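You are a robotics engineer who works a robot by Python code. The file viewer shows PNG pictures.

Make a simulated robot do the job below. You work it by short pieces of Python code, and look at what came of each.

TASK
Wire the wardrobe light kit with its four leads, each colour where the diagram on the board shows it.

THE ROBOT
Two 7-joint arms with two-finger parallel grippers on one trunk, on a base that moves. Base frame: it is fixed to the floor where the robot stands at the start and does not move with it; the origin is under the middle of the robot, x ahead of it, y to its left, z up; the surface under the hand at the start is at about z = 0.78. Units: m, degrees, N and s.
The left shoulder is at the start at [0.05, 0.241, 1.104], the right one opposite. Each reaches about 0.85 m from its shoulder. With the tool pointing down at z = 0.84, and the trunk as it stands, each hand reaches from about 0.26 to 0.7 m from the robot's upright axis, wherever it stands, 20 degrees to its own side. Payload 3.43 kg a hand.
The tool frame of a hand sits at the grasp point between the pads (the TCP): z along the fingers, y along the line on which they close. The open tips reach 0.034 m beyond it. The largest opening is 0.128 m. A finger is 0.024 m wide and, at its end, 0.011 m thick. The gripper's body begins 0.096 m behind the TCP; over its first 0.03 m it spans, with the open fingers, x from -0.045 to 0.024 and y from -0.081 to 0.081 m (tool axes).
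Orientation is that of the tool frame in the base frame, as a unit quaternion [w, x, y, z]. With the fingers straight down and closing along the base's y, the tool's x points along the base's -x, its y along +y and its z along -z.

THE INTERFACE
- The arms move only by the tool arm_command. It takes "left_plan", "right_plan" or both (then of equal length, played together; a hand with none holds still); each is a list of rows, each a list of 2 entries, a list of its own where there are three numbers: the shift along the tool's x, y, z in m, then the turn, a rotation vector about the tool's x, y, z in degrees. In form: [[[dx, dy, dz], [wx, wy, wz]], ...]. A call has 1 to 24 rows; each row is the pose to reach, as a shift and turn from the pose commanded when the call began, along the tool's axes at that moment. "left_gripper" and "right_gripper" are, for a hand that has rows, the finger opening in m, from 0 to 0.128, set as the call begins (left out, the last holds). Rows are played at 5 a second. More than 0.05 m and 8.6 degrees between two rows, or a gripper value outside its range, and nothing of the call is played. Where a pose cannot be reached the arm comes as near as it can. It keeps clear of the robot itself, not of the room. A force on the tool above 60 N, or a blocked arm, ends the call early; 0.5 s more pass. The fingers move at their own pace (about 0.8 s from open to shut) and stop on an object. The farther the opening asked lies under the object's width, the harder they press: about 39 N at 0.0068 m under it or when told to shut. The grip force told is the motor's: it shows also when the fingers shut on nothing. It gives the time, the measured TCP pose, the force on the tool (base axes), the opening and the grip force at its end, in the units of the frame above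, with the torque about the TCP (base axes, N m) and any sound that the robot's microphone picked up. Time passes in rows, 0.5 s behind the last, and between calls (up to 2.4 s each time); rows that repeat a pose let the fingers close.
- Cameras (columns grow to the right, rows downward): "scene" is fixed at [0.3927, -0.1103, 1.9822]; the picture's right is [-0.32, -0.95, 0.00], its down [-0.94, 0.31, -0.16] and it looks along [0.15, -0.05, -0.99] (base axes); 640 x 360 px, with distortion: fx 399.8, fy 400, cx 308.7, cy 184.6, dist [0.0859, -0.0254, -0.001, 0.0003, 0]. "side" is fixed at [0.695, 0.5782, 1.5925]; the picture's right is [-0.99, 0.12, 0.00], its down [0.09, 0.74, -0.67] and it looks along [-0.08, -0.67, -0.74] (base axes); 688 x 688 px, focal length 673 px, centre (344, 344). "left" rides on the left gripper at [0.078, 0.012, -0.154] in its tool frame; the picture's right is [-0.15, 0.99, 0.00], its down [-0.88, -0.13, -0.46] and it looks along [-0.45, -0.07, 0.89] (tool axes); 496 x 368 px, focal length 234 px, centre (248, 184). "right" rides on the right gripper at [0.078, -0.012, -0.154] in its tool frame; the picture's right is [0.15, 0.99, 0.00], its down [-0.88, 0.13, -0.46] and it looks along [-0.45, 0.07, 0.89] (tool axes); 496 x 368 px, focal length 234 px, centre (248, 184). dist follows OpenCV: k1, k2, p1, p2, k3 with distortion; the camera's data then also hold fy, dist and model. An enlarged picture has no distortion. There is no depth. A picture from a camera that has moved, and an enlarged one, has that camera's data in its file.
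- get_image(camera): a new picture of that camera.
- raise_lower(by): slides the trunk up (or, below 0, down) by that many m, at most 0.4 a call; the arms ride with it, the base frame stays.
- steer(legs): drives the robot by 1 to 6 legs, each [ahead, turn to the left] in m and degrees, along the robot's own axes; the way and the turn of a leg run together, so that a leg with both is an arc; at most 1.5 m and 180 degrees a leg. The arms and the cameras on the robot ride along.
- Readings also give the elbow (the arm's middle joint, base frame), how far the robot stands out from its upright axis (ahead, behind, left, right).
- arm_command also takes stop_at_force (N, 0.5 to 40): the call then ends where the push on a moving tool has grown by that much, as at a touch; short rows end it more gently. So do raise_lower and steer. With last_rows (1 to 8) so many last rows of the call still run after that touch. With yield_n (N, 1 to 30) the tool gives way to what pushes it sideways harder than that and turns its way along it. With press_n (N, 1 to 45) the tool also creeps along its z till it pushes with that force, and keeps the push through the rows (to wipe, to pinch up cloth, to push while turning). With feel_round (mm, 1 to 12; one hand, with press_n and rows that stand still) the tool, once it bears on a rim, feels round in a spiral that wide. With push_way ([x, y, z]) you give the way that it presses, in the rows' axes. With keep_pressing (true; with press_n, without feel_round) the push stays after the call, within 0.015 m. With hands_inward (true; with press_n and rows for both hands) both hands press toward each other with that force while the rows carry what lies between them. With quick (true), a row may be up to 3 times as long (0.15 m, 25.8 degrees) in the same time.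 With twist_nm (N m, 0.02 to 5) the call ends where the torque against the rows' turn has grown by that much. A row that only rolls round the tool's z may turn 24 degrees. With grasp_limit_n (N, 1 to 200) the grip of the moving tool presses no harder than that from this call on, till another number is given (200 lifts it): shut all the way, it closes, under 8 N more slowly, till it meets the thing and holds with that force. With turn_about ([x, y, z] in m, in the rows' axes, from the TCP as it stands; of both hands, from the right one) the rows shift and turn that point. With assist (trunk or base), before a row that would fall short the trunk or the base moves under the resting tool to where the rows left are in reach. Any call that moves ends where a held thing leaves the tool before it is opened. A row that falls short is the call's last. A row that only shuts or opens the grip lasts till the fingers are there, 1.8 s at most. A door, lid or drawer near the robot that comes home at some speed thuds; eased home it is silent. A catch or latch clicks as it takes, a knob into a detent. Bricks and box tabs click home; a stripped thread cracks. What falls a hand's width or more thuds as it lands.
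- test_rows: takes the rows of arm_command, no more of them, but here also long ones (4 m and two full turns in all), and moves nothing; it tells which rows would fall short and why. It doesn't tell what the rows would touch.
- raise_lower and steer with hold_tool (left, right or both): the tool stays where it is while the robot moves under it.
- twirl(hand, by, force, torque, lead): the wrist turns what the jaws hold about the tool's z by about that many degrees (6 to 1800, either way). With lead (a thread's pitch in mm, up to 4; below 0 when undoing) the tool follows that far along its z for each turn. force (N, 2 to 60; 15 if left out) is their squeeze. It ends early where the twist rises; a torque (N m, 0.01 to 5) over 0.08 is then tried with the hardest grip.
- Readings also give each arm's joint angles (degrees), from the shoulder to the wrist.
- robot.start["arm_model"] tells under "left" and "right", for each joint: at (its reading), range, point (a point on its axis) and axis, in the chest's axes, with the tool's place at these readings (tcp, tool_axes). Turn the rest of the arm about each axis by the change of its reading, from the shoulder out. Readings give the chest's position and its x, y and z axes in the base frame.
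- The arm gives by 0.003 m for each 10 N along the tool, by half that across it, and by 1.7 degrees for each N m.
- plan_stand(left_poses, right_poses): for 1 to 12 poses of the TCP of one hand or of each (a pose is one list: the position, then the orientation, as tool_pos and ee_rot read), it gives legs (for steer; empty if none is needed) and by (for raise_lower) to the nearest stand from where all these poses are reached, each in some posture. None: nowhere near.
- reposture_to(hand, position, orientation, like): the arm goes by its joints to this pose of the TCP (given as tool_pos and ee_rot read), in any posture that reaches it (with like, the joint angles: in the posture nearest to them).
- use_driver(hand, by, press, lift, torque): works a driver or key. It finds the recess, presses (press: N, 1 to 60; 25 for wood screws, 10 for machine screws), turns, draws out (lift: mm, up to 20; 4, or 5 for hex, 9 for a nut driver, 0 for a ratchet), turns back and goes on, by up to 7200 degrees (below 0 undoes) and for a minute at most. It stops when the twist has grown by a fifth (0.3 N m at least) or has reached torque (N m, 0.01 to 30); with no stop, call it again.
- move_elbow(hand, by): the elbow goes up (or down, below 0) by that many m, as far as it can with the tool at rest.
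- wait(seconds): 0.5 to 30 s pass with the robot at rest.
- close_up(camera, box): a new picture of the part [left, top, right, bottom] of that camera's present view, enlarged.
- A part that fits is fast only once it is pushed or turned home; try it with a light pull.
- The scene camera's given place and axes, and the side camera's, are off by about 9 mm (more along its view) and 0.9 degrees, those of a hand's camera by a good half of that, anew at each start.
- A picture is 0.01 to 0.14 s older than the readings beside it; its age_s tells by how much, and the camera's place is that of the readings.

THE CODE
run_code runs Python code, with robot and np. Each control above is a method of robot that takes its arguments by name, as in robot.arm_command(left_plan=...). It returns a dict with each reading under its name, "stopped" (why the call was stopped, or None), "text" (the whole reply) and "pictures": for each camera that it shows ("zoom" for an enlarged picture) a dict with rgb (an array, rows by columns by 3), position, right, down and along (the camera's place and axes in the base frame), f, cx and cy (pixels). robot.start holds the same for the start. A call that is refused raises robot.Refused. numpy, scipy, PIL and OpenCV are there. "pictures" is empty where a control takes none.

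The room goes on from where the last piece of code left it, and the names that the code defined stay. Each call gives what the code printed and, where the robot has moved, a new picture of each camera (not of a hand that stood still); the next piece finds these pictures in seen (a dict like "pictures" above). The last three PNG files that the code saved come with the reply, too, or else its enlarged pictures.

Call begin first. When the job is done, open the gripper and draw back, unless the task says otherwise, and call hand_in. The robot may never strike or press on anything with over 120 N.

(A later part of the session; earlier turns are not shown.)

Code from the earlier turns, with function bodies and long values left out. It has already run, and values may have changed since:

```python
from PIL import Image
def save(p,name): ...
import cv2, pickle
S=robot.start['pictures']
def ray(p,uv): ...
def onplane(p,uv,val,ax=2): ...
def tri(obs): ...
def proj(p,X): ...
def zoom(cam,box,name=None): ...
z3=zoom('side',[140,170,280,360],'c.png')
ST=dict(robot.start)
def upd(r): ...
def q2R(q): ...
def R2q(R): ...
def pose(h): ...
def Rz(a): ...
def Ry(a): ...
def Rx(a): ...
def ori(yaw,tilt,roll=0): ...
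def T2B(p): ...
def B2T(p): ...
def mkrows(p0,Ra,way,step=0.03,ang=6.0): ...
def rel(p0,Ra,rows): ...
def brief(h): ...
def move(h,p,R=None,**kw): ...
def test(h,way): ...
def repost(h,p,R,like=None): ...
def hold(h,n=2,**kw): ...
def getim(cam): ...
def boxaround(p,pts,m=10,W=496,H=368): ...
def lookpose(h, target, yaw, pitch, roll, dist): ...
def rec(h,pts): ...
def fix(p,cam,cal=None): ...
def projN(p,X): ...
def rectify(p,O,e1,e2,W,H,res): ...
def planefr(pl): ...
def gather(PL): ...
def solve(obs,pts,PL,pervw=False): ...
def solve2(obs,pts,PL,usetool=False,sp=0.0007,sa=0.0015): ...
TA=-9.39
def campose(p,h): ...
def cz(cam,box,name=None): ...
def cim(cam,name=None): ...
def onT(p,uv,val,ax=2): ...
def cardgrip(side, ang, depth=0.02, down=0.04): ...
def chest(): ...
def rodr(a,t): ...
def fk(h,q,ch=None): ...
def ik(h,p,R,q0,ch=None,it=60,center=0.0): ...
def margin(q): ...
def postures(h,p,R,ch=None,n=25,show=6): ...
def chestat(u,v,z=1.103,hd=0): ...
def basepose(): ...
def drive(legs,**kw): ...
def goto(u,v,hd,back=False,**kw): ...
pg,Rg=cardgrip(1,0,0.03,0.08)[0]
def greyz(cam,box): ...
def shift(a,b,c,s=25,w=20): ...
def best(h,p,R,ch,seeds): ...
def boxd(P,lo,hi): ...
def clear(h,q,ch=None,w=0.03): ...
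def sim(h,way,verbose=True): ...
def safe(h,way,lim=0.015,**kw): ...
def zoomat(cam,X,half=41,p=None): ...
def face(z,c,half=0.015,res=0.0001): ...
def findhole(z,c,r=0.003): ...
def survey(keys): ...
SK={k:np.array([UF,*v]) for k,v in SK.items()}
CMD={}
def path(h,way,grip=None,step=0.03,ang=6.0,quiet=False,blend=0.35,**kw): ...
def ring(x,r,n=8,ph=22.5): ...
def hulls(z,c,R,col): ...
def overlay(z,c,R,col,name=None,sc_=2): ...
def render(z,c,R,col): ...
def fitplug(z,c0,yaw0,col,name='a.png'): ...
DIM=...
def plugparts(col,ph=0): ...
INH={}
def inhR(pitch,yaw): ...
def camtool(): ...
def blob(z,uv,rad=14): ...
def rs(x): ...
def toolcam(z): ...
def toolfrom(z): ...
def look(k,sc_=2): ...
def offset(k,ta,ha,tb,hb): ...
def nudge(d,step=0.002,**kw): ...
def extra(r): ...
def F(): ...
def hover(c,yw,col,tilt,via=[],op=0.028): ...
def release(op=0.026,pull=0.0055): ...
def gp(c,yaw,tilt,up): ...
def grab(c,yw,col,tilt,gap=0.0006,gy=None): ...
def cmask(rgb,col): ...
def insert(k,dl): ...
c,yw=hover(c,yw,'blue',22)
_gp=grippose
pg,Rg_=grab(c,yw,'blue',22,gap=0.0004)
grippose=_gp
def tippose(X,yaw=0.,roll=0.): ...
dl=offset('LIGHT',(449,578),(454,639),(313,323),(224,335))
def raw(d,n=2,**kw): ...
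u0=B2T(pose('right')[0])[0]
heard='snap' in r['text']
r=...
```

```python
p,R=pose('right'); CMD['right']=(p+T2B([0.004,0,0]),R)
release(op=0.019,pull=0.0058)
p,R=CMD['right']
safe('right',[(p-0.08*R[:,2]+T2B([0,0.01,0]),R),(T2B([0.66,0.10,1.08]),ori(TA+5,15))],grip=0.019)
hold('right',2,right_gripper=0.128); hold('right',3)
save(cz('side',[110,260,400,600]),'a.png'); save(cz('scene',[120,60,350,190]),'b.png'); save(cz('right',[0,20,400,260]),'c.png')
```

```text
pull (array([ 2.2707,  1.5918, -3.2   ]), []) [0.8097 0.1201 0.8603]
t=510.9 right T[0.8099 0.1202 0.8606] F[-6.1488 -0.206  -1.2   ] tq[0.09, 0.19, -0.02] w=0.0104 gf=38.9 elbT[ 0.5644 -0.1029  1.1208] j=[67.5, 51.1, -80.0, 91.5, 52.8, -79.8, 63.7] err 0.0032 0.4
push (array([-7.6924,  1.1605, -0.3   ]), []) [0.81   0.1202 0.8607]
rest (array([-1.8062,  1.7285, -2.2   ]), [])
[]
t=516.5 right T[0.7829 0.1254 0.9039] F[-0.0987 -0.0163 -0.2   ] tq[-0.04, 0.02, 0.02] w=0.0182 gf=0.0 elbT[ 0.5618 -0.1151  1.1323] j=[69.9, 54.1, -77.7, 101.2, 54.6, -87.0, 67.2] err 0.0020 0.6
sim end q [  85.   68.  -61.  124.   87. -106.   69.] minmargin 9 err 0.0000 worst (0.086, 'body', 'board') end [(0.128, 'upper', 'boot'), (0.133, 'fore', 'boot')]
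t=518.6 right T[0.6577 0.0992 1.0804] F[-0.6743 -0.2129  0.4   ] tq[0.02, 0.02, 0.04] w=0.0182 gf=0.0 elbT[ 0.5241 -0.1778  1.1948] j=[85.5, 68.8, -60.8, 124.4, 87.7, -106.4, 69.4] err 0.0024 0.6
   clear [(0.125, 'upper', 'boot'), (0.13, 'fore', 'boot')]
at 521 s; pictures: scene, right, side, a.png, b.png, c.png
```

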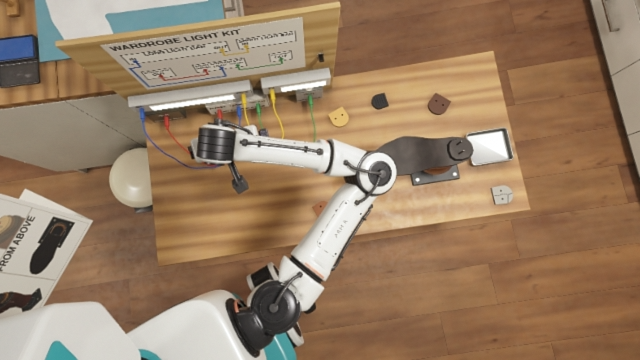

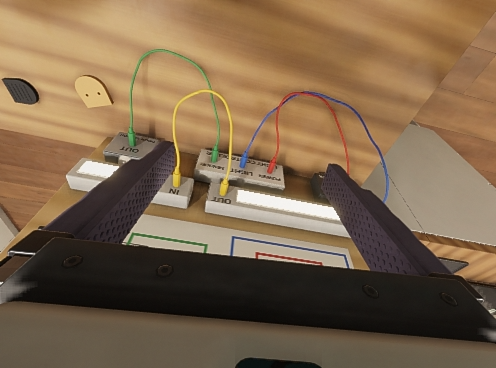

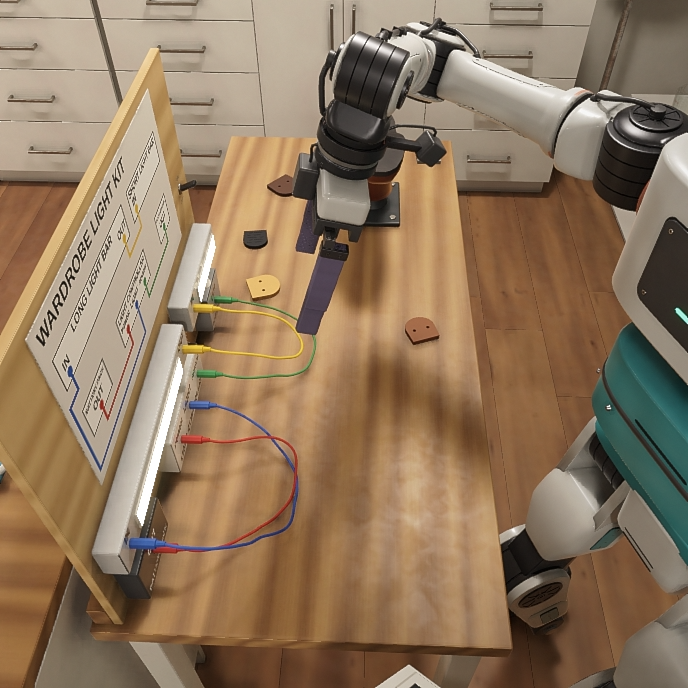

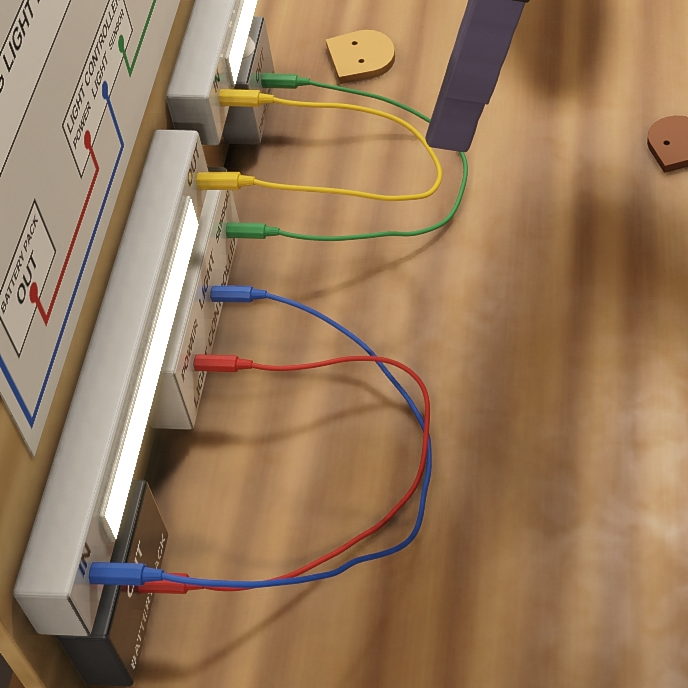

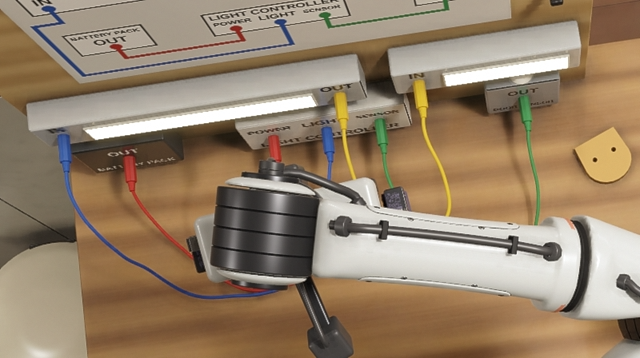

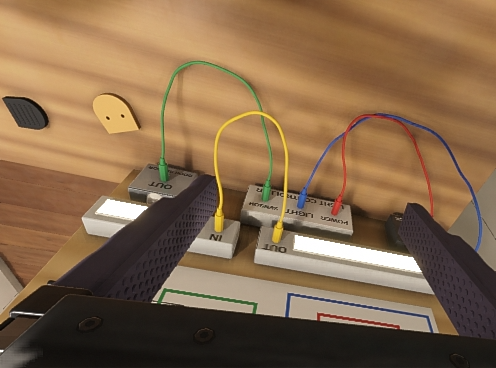

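```python
def relbase(x,y,z):
    u,v,hd=basepose(); return T2B(np.array([u,v,0])+Rz(hd)@[x,y,z])
safe('right',[(relbase(0.42,-0.40,1.24),ori(TA+basepose()[2]+15,35))])
drive([[-0.222,0],[0,-float(basepose()[2])]]); CMD.clear()
print(brief('left')); print(brief('right'))
pl,Rl=pose('left')
CORN=np.array([[0.080,-0.389,-0.196],[-0.112,-0.389,-0.196],[0.038,-0.389,0.071],[0.080,0.03,-0.196],[-0.112,0.03,-0.196]])
print([B2T(pl+Rl@Rg.T@T2B(d)).round(3) for d in CORN])
```

```text
sim end q [  96.   81.  -47.  108.   98. -102.   15.] minmargin 9 err 0.0000 worst (0.13, 'upper', 'boot') end [(0.15, 'upper', 'boot'), (0.155, 'fore', 'boot')]
t=523.4 right T[0.7014 0.0209 1.238 ] F[-0.7566 -0.3278  0.3   ] tq[0.01, -0.02, -0.02] w=0.128 gf=0.1 elbT[ 0.4642 -0.2273  1.2172] j=[93.3, 82.4, -45.2, 109.5, 98.4, -100.9, 15.2] err 0.0033 0.4
   clear [(0.154, 'upper', 'boot'), (0.159, 'fore', 'boot')]
steer None base T [-0.043  0.159  0.09 ] [0.463, 0.28, 0.717, 0.608]
t=526.4 left T[0.277  0.6335 1.1579] F[-0.0653  0.3946 -2.7   ] tq[0.46, 0.13, 0.0] w=0.0025 gf=39.7 elbT[-0.1201  0.6871  1.192 ] j=[92.5, 117.3, -98.4, 92.7, -0.4, 80.1, -66.1]
t=526.4 right T[ 0.3744 -0.2445  1.2379] F[-0.7077 -0.6238 -0.6   ] tq[-0.01, 0.02, 0.04] w=0.128 gf=0.2 elbT[ 0.0618 -0.3884  1.2174] j=[93.3, 82.4, -45.1, 109.5, 98.4, -100.9, 15.2]
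[array([0.564, 0.359, 0.962]), array([0.407, 0.25 , 0.962]), array([0.53 , 0.336, 1.229]), array([0.325, 0.704, 0.962]), array([0.168, 0.594, 0.962])]
at 526 s; pictures: scene, right, left, side
```

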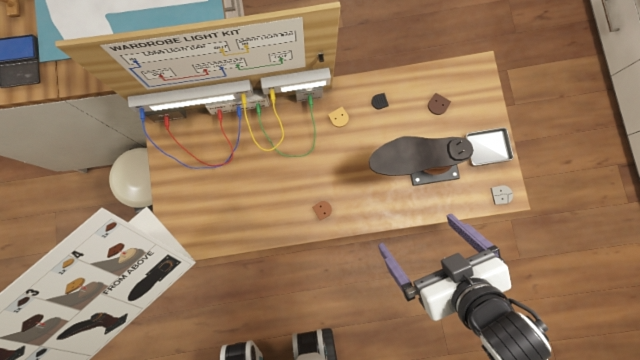

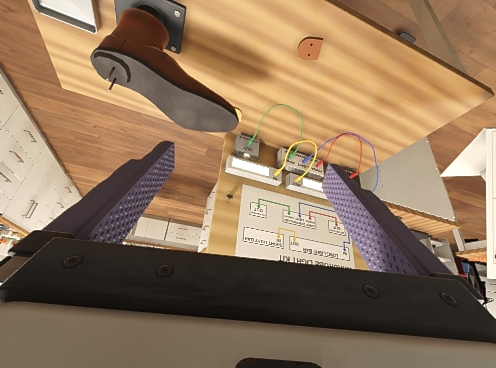

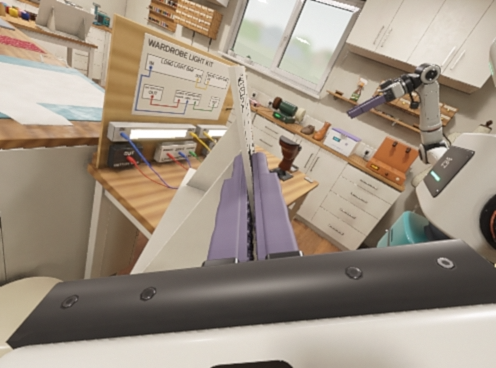

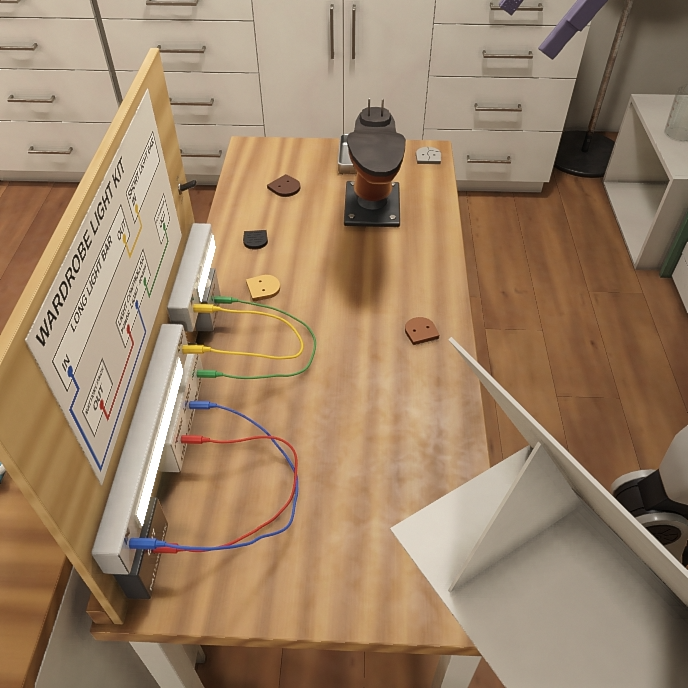

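```python
sdn=cim('side')
def cardpt(uv,vrel):
    o,d=ray(sdn,uv); M=Rz(-TA)@Rg@Rl.T; o=M@(o-pl); d=M@d; return o+d*(vrel-o[1])/d[1]+[0.7181,0.3199,0.9762]
print('gusset',cardpt((451,589),0.015-0.32),cardpt((536,446),0.015-0.32),'foot corner',cardpt((391,528),-0.389),'top',cardpt((451,339),-0.389))
way=[(T2B([0.33,0.50,1.12]),Rz(15)@Rg),(T2B([0.355,0.36,1.06]),Rg)]
print(test('left',way))
path('left',way,step=0.015,ang=3)
drive([[0.2,0]]); CMD.clear(); print(brief('left')); print(brief('right'))
```

```text
gusset [0.7816 0.0149 0.7724] [0.7278 0.0149 0.9778] foot corner [ 0.7937 -0.0691  0.772 ] top [ 0.7533 -0.0691  1.0382]
every row is in reach
t=531.0 left T[0.3545 0.3575 1.057 ] F[-0.8382  0.1655 -2.8   ] tq[0.49, -0.12, 0.03] w=0.0025 gf=38.9 elbT[0.1002 0.6971 1.1828] j=[84.5, 75.3, -109.8, 99.9, 5.2, 66.3, -86.8] err 0.0039 0.3
steer None base T [0.16  0.158 0.39 ] [0.468, 0.28, 0.597, 0.609]
t=532.9 left T[0.5542 0.3606 1.057 ] F[-0.7062  0.5927 -2.    ] tq[0.43, -0.17, 0.01] w=0.0025 gf=38.8 elbT[0.3021 0.6959 1.1856] j=[84.4, 75.0, -109.8, 99.4, 5.2, 66.9, -86.9]
t=532.9 right T[ 0.5766 -0.2425  1.2374] F[ 0.3776 -0.4444 -0.1   ] tq[0.0, 0.01, 0.02] w=0.128 gf=0.0 elbT[ 0.2654 -0.3861  1.2189] j=[93.0, 82.7, -45.2, 109.7, 98.5, -100.6, 15.2]
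at 533 s; pictures: scene, right, left, side
```

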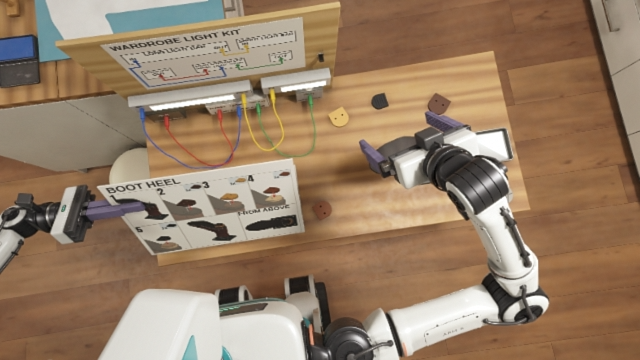

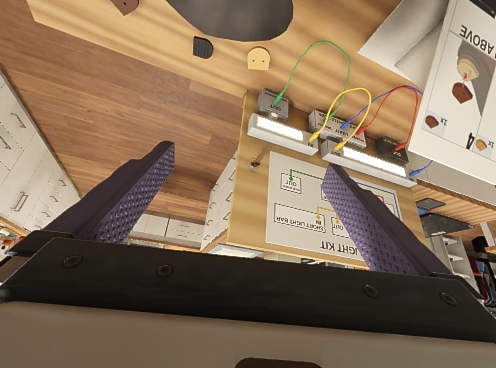

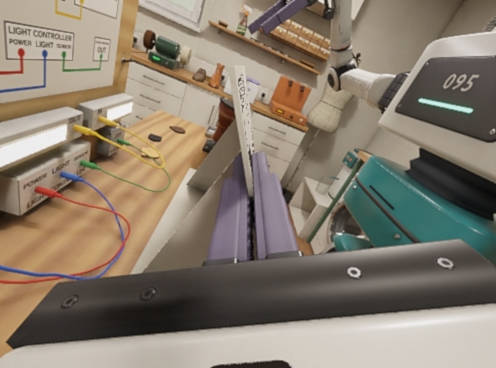

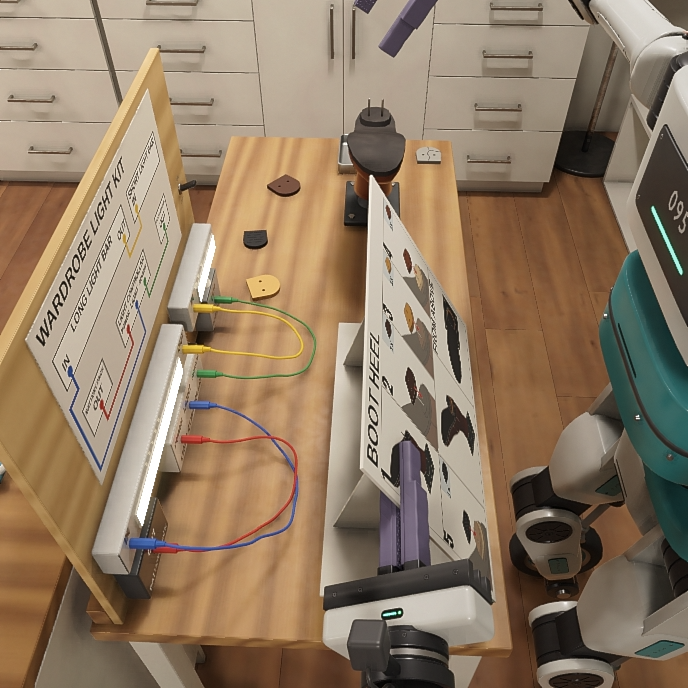

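```python
safe('right',[(T2B([0.68,-0.22,1.12]),ori(TA+65,38))])
Rlev=Rz(TA)@Rx(-1.0)@Rz(-TA)@Rg
move('left',T2B([0.56,0.357,0.995]),Rlev,step=0.01)
r=move('left',T2B([0.56,0.357,0.9765]),Rlev,step=0.0015,stop_at_force=3)
r=upd(robot.wait(seconds=1.5)); print(brief('left'),B2T(ST['left_torque']))
save(cz('side',[130,270,510,650]),'a.png'); save(cz('right',[130,0,450,237]),'b.png')
```

```text
sim end q [ 79.  68. -54.  77. 111. -92. -51.] minmargin 20 err 0.0000 worst (0.158, 'cam', 'boot') end [(0.158, 'cam', 'boot'), (0.16, 'body', 'board')]
t=535.2 right T[ 0.6802 -0.2197  1.1221] F[0.2797 0.1476 0.5   ] tq[0.0, 0.01, 0.0] w=0.128 gf=0.1 elbT[ 0.3473 -0.3595  1.1844] j=[77.7, 66.8, -51.3, 76.4, 110.3, -93.2, -51.3] err 0.0021 0.4
   clear [(0.158, 'body', 'board'), (0.159, 'cam', 'boot')]
t=537.1 left T[0.5611 0.3562 0.9961] F[ 0.2144  0.5422 -2.4   ] tq[0.5, -0.15, -0.03] w=0.0025 gf=38.8 elbT[0.3259 0.6832 1.1623] j=[75.2, 68.7, -109.9, 91.9, 8.0, 68.8, -96.4] err 0.0017 0.4
STOPPED stopped in row 13 (left hand): the force on the tool changed by as much as was asked; the commanded pose now lies on the row's line, as far along as the tool got
t=540.7 left T[0.5612 0.3573 0.9771] F[-0.6246  0.0994  0.8   ] tq[0.51, -0.1, 0.02] w=0.0025 gf=39.1 elbT[0.3346 0.6821 1.1507] j=[72.3, 67.0, -109.8, 89.2, 8.6, 69.9, -99.0] err 0.0014 0.3
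t=542.2 left T[0.559  0.3579 0.9777] F[ 0.3131  0.5586 -0.9   ] tq[0.47, -0.14, 0.01] w=0.0025 gf=38.7 elbT[0.3322 0.6816 1.1509] j=[72.3, 67.1, -109.8, 89.5, 8.5, 69.8, -99.0] [ 0.4865 -0.0614  0.01  ]
at 542 s; pictures: scene, right, left, side, a.png, b.png
```

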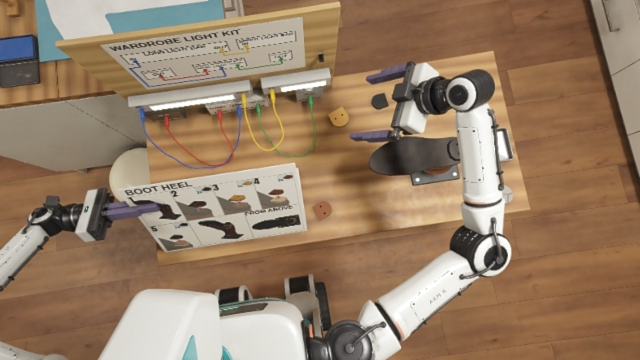

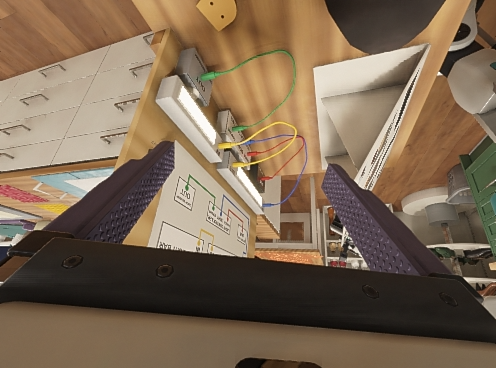

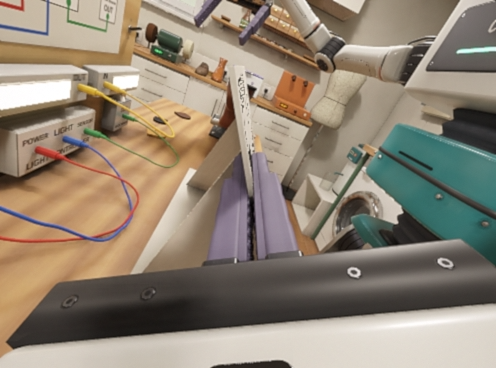

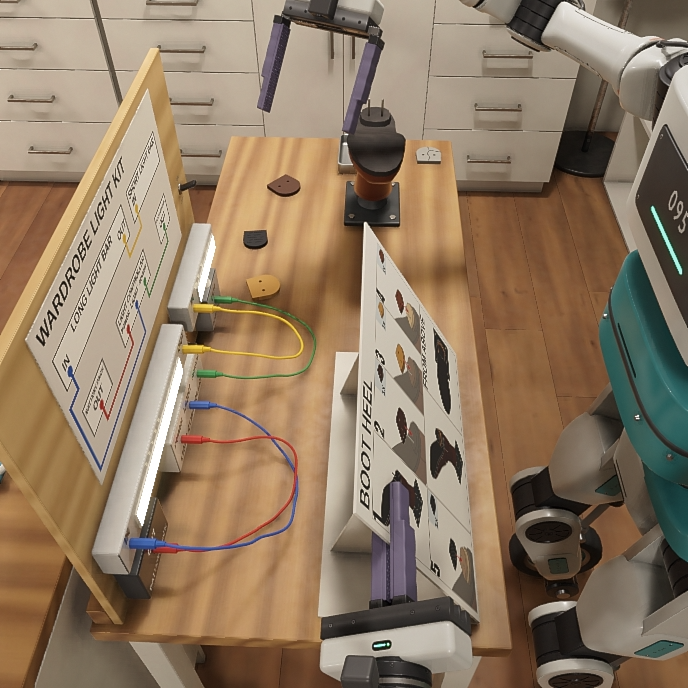

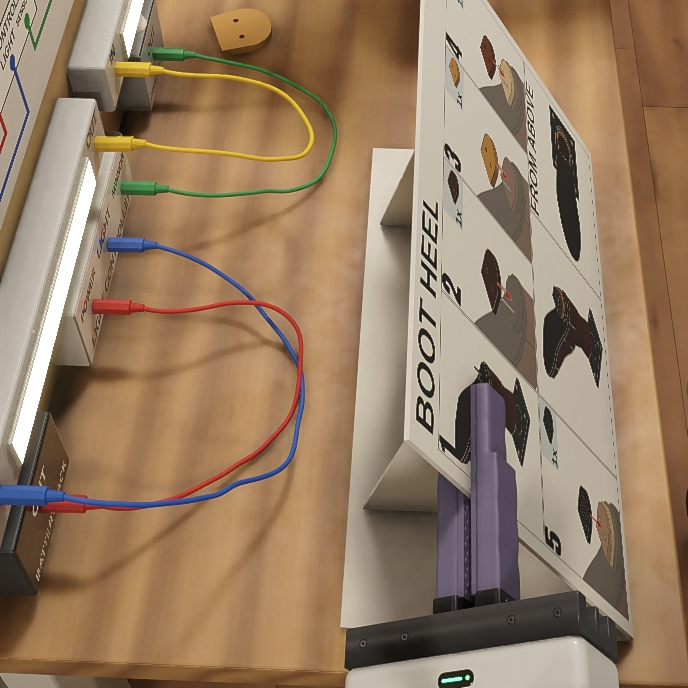

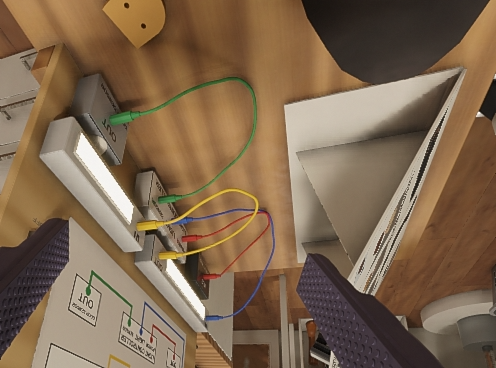

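```python
for i in range(3):
    p,R=CMD['left']; R=Rz(TA)@Rx(0.4)@Rz(-TA)@R
    path('left',[(p,R)],quiet=True,blend=0); upd(robot.wait(seconds=1)); tq=B2T(ST['left_torque']); print(ST['left_contact_force'],tq)
    if tq[0]<0.33: break
p,R=CMD['left']
r=path('left',[(p+T2B([0.06,-0.008,0]),R)],step=0.003,blend=0,stop_at_force=8)
upd(robot.wait(seconds=1)); print(brief('left'),B2T(ST['left_torque']))
save(cz('side',[130,270,480,620]),'a.png'); save(cz('right',[150,20,400,205]),'b.png')
```

```text
[0.5, 0.0, 1.1] [ 0.5803 -0.0155  0.03  ]
[-0.2, -1.5, 1.6] [ 0.3485 -0.0235  0.01  ]
[0.7, -1.2, 0.9] [ 0.3073 -0.0809  0.    ]
t=550.8 left T[0.6202 0.3495 0.9778] F[-1.1498  0.8234 -1.3   ] tq[0.28, -0.02, -0.14] w=0.0025 gf=38.9 elbT[0.3786 0.6525 1.1384] j=[72.3, 57.2, -106.6, 75.6, 9.3, 73.6, -94.5] err 0.0013 0.9
t=551.8 left T[0.6199 0.3494 0.9776] F[-1.4962 -0.1461 -1.4   ] tq[-0.06, 0.03, -0.27] w=0.0025 gf=39.7 elbT[0.38   0.6547 1.1417] j=[72.2, 57.3, -106.6, 75.7, 9.3, 73.6, -94.6] [-0.0641  0.0198 -0.27  ]
at 552 s; pictures: scene, left, side, a.png, b.png
```

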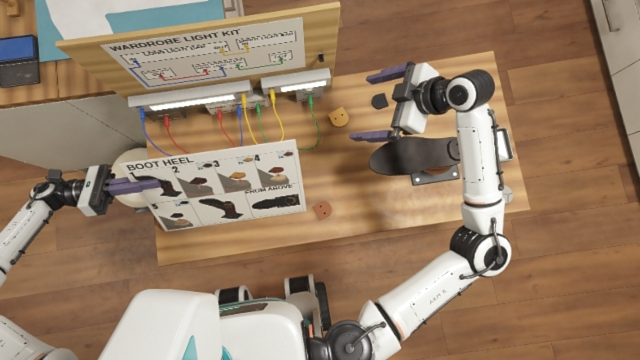

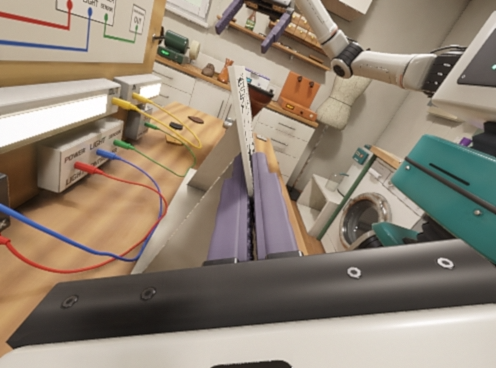

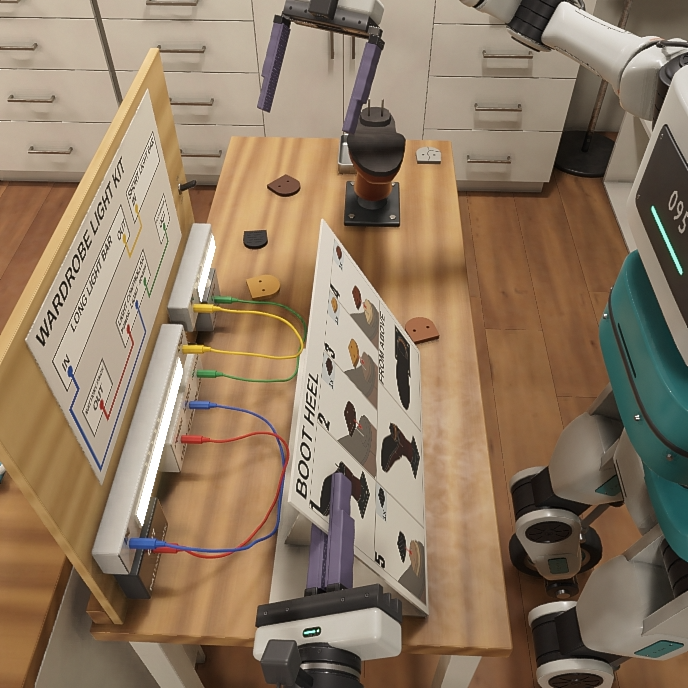

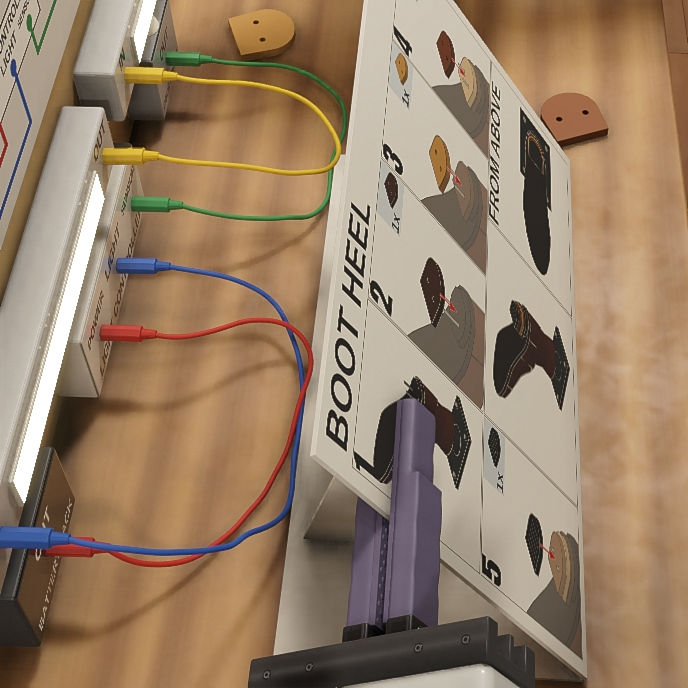

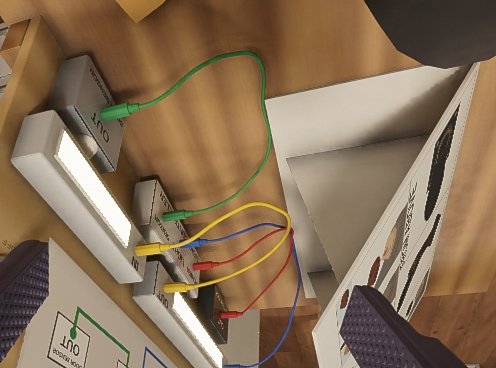

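```python
p,R=CMD['left']
r=path('left',[(p+T2B([0.035,-0.008,0]),R)],step=0.002,blend=0,stop_at_force=5)
upd(robot.wait(seconds=1)); print(brief('left'),B2T(ST['left_torque']))
save(cz('side',[110,270,460,620]),'a.png'); save(cz('right',[150,20,400,205]),'b.png'); save(cz('left',[0,60,280,268]),'c.png')
```

```text
t=556.5 left T[0.6557 0.3417 0.9767] F[-1.8077  0.5119 -1.8   ] tq[-0.06, -0.01, -0.29] w=0.0025 gf=38.6 elbT[0.4074 0.6296 1.1352] j=[74.6, 50.6, -108.9, 66.7, 12.2, 76.5, -93.3] err 0.0008 1.0
t=557.5 left T[0.656  0.3415 0.9769] F[-1.1016 -0.0808 -1.6   ] tq[0.0, 0.01, -0.31] w=0.0025 gf=39.0 elbT[0.4074 0.6296 1.1352] j=[74.6, 50.6, -108.9, 66.7, 12.2, 76.5, -93.2] [-0.0016  0.0099 -0.31  ]
pose sources differ [-0.0044 -0.0025  0.001 ]
at 557 s; pictures: scene, left, side, a.png, b.png, c.png
```

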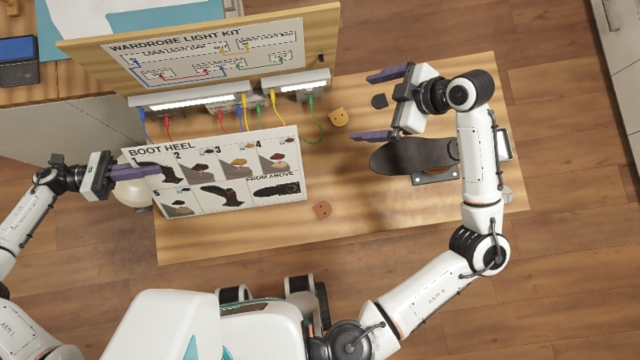

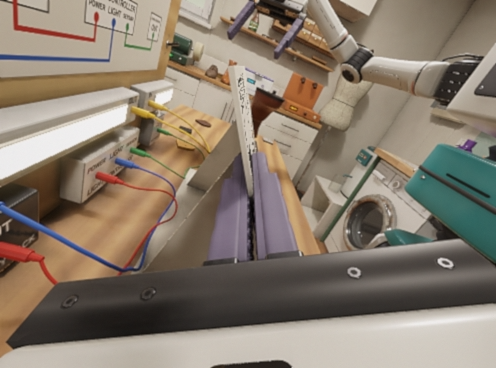

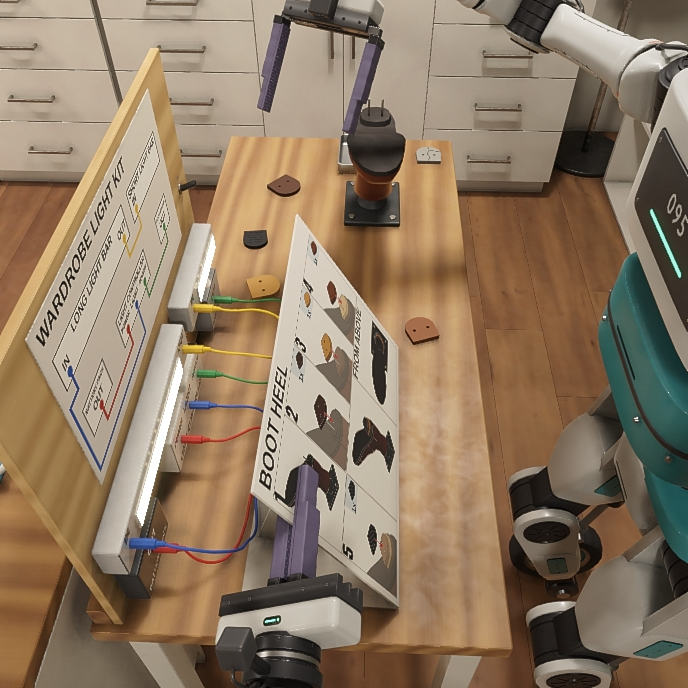

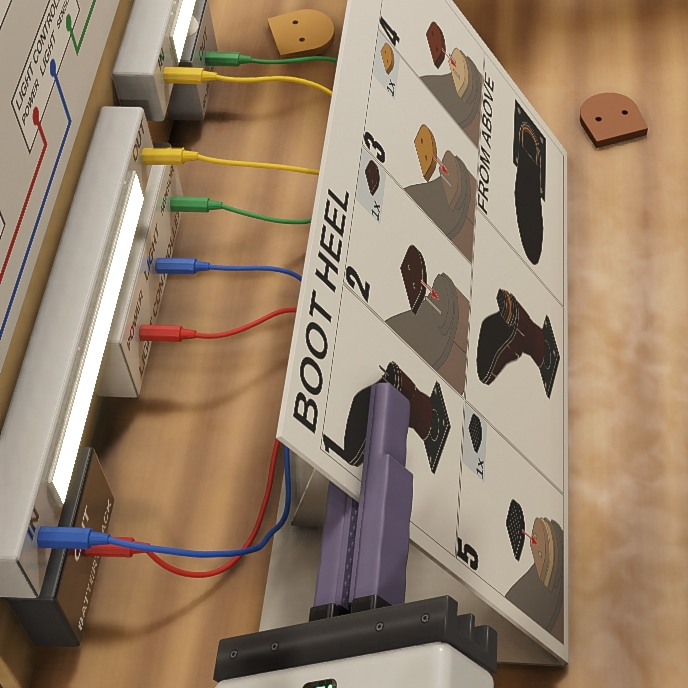

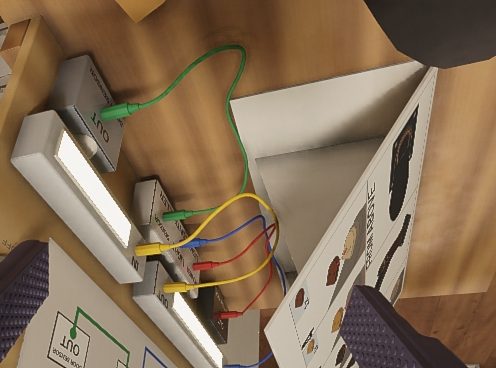

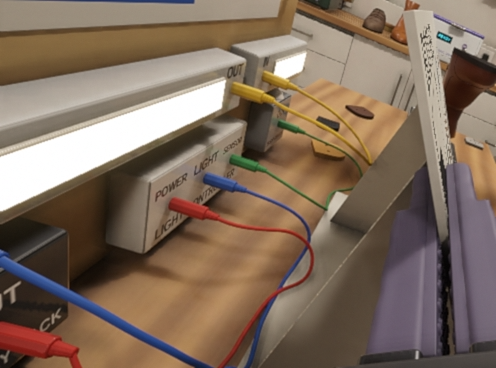

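```python
p,R=CMD['left']
r=path('left',[(p+T2B([0.038,-0.012,0]),Rz(0.6)@R)],step=0.002,blend=0,stop_at_force=5)
upd(robot.wait(seconds=1)); print(brief('left'),B2T(ST['left_torque']))
save(cz('side',[90,250,440,600]),'a.png'); save(cz('right',[150,0,400,185]),'b.png'); save(cz('left',[0,60,280,268]),'c.png')
```

```text
t=561.8 left T[0.694  0.3301 0.9766] F[-1.7759 -0.2937  0.5   ] tq[0.48, -0.15, -0.16] w=0.0025 gf=38.7 elbT[0.4335 0.6001 1.1227] j=[73.5, 43.4, -106.9, 55.8, 12.9, 79.2, -90.7] err 0.0010 1.0
t=562.8 left T[0.694  0.3298 0.9767] F[-0.9687  0.9547 -1.    ] tq[-0.2, -0.01, -0.27] w=0.0025 gf=39.4 elbT[0.4294 0.6014 1.1221] j=[73.5, 43.5, -106.9, 56.0, 12.9, 79.1, -90.8] [-0.1957 -0.0425 -0.27  ]
at 563 s; pictures: scene, left, side, a.png, b.png, c.png
```

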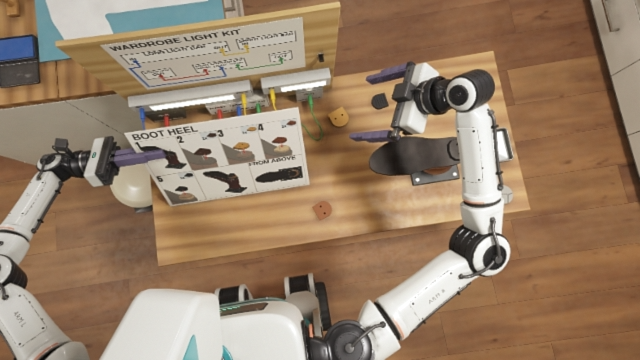

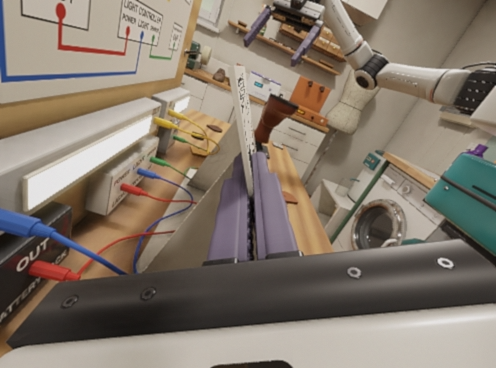

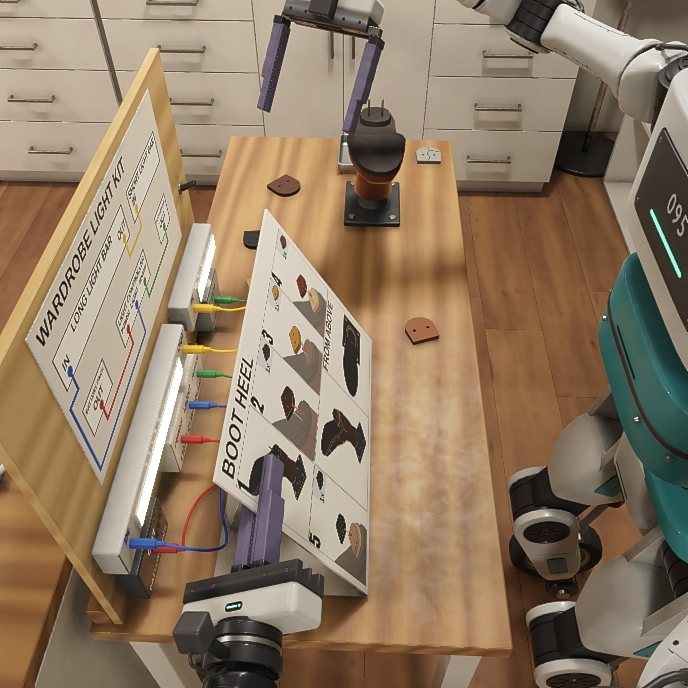

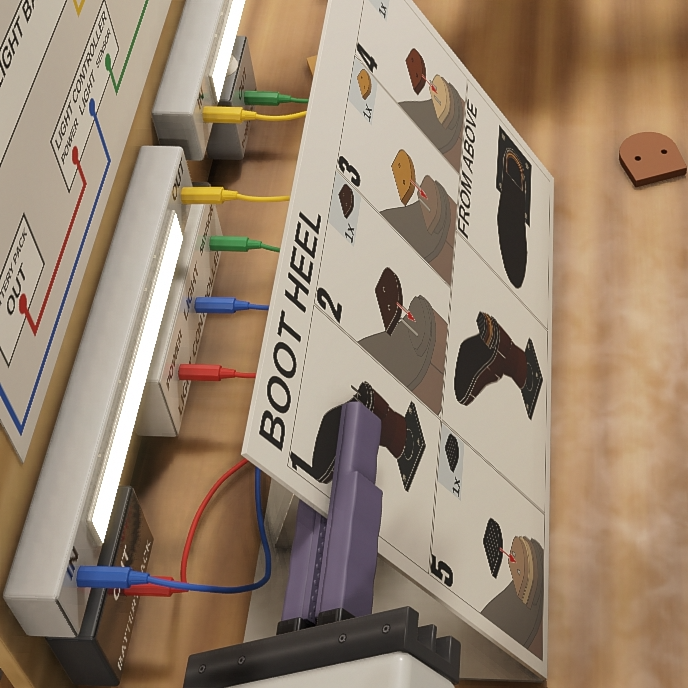

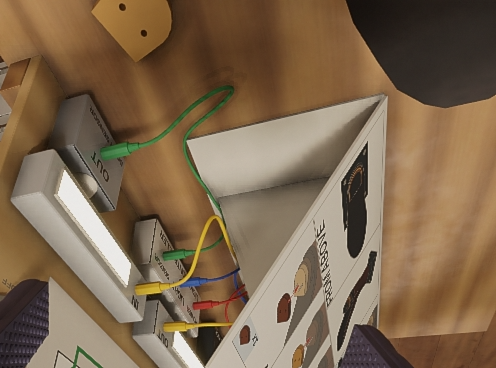

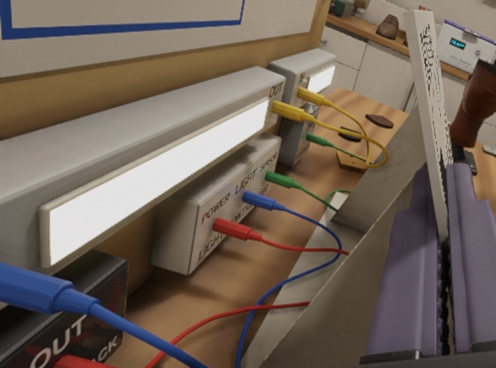

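```python
r=hold('left',5,left_gripper=0.036); print(extra(r),brief('left'))
p,R=CMD['left']
r=path('left',[(p+T2B([0,0.10,0]),R)],step=0.008,stop_at_force=5); print(extra(r))
if not r['stopped']:
    way=[(p+T2B([-0.06,0.16,0.04]),R),(T2B([0.50,0.58,1.10]),Rz(20)@R)]
    print(test('left',way)); path('left',way,grip=0.036)
    hold('left',4,left_gripper=0.128)
upd(robot.wait(seconds=5))
save(cz('side',[80,190,400,620]),'a.png'); save(cz('right',[150,0,400,185]),'b.png')
```

```text
[] t=564.4 left T[0.6933 0.3309 0.9776] F[ 0.4273 -0.1321  0.4   ] tq[0.01, -0.01, 0.03] w=0.0358 gf=0.0 elbT[0.433  0.6024 1.1268] j=[73.8, 43.5, -107.0, 56.1, 12.5, 78.7, -90.6]
t=568.8 left T[0.6932 0.4291 0.9764] F[ 0.362   0.2626 -0.3   ] tq[0.02, 0.02, -0.03] w=0.0358 gf=0.0 elbT[0.4314 0.593  1.1154] j=[70.4, 41.9, -106.4, 33.3, 12.3, 99.3, -88.7] err 0.0013 0.3
[]
every row is in reach
t=571.5 left T[0.5003 0.579  1.0993] F[ 0.0823  0.115  -0.4   ] tq[-0.01, -0.02, -0.03] w=0.0358 gf=0.1 elbT[0.1535 0.705  1.2012] j=[79.9, 103.7, -100.2, 89.6, 4.1, 84.6, -79.9] err 0.0013 0.2
at 578 s; pictures: scene, left, side, a.png, b.png
```

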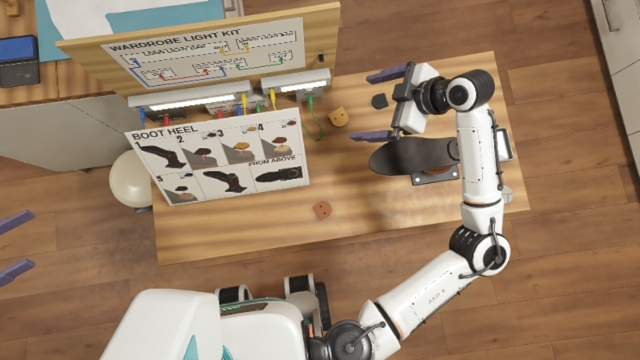

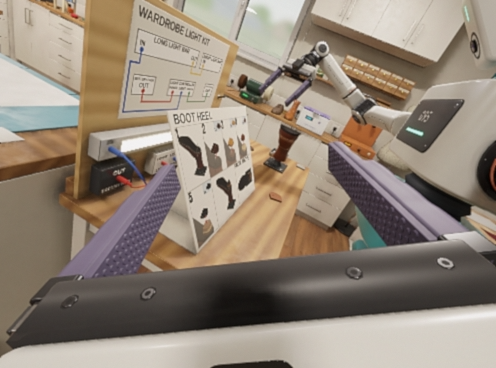

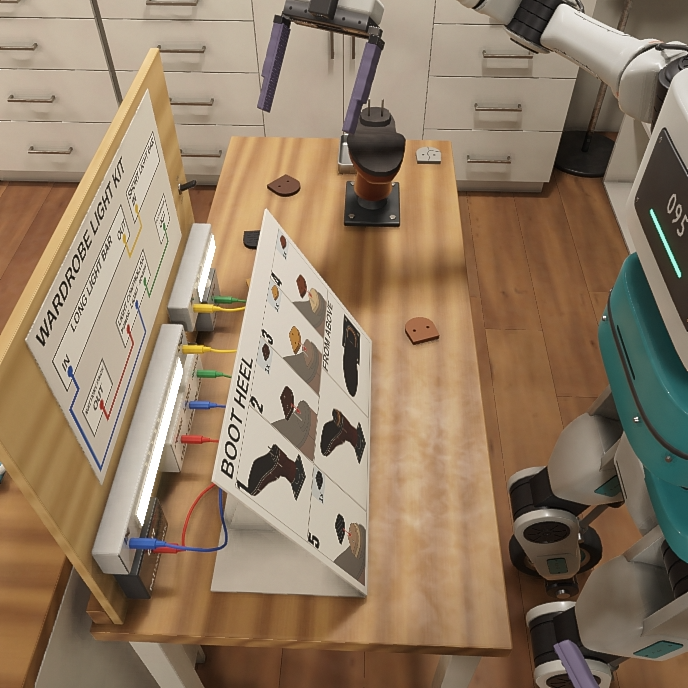

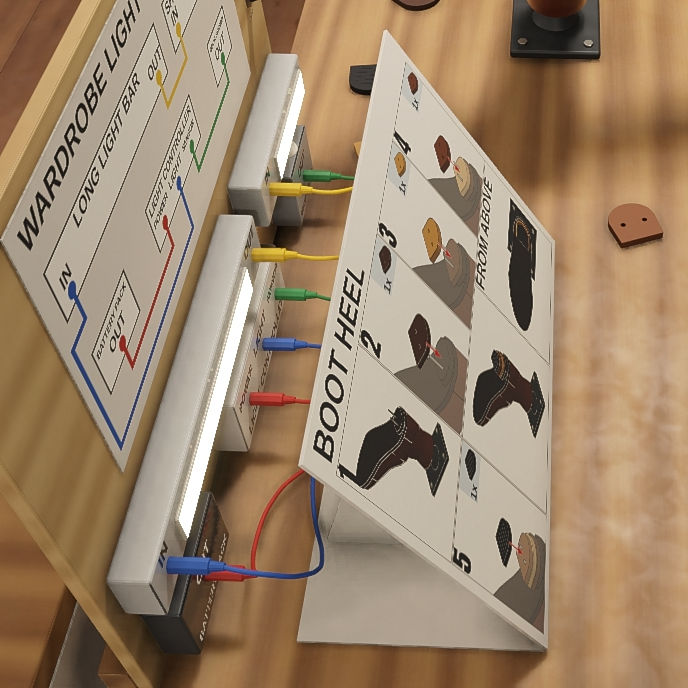

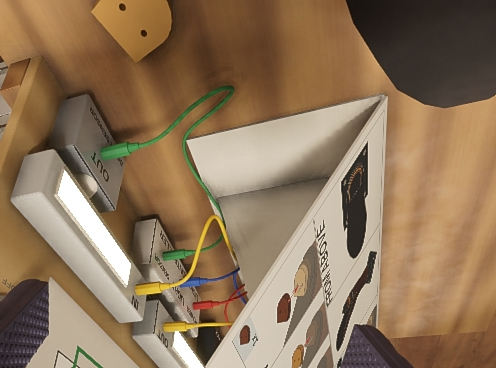

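```python
safe('right',[(T2B([0.60,-0.28,1.20]),ori(TA+35,35)),(T2B([0.50,-0.30,1.22]),ori(TA+20,35))])
drive([[-0.15,0]]); upd(robot.wait(seconds=10))
sdn=cim('side'); scn=cim('scene')
for k,(a,b,zz) in {'top L':((188,471),(214,482),1.047),'top R':((249,204),(267,209),1.047),'foot back L':((193,582),(212,590),0.783),'foot front L':((346,587),(367,596),0.783)}.items():
    print(k,((onT(sdn,b,zz)-onT(sdn,a,zz))*1000).round(0),'mm')
ims=[]
for k,col in(('sensOUT','green'),('SENSOR','green'),('POWER','red'),('battOUT','red'),('LIGHT','blue'),('longIN','blue'),('longOUT','yellow'),('shortIN','yellow')):
    cc=T2B(SK[k]-[0.014,0,0]); z=zoomat('side',cc,half=57,p=sdn); im=overlay(z,cc,Rz(TA),col,None,1)[264:424,214:474].copy(); cv2.putText(im,k,(4,16),0,0.55,(255,255,255),2); ims.append(im)
Image.fromarray(np.vstack([np.hstack(ims[:4]),np.hstack(ims[4:])])).save('a.png')
Image.fromarray(np.vstack([S['scene']['rgb'][:280,100:560],scn['rgb'][:280,100:560]]).astype(np.uint8)).resize((920,1120),Image.LANCZOS).save('b.png')
zn=zoom('side',[140,170,280,360]); Image.fromarray(np.hstack([z3['rgb'][:200,130:380],zn['rgb'][:200,130:380]]).astype(np.uint8)).save('c.png')
```

```text
sim end q [ 88. 104. -44. 111. 113. -95.  -4.] minmargin 20 err 0.0000 worst (0.177, 'cam', 'boot') end [(0.279, 'body', 'boot'), (0.312, 'cam', 'boot')]
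t=581.3 right T[ 0.5013 -0.3019  1.2241] F[ 0.2129 -0.6743  1.1   ] tq[-0.02, -0.03, -0.03] w=0.128 gf=0.0 elbT[ 0.1562 -0.3869  1.2189] j=[86.4, 103.5, -42.7, 110.3, 112.6, -95.5, -4.3] err 0.0047 0.6
   clear [(0.282, 'body', 'boot'), (0.314, 'cam', 'boot')]
steer None base T [0.007 0.157 0.19 ] [0.423, 0.28, 0.686, 0.604]
top L [-27.  11.   0.] mm
top R [-26.  10.   0.] mm
foot back L [-25.   9.   0.] mm
foot front L [-26.  10.  -0.] mm
at 593 s; pictures: scene, right, left, side, a.png, b.png, c.png
```

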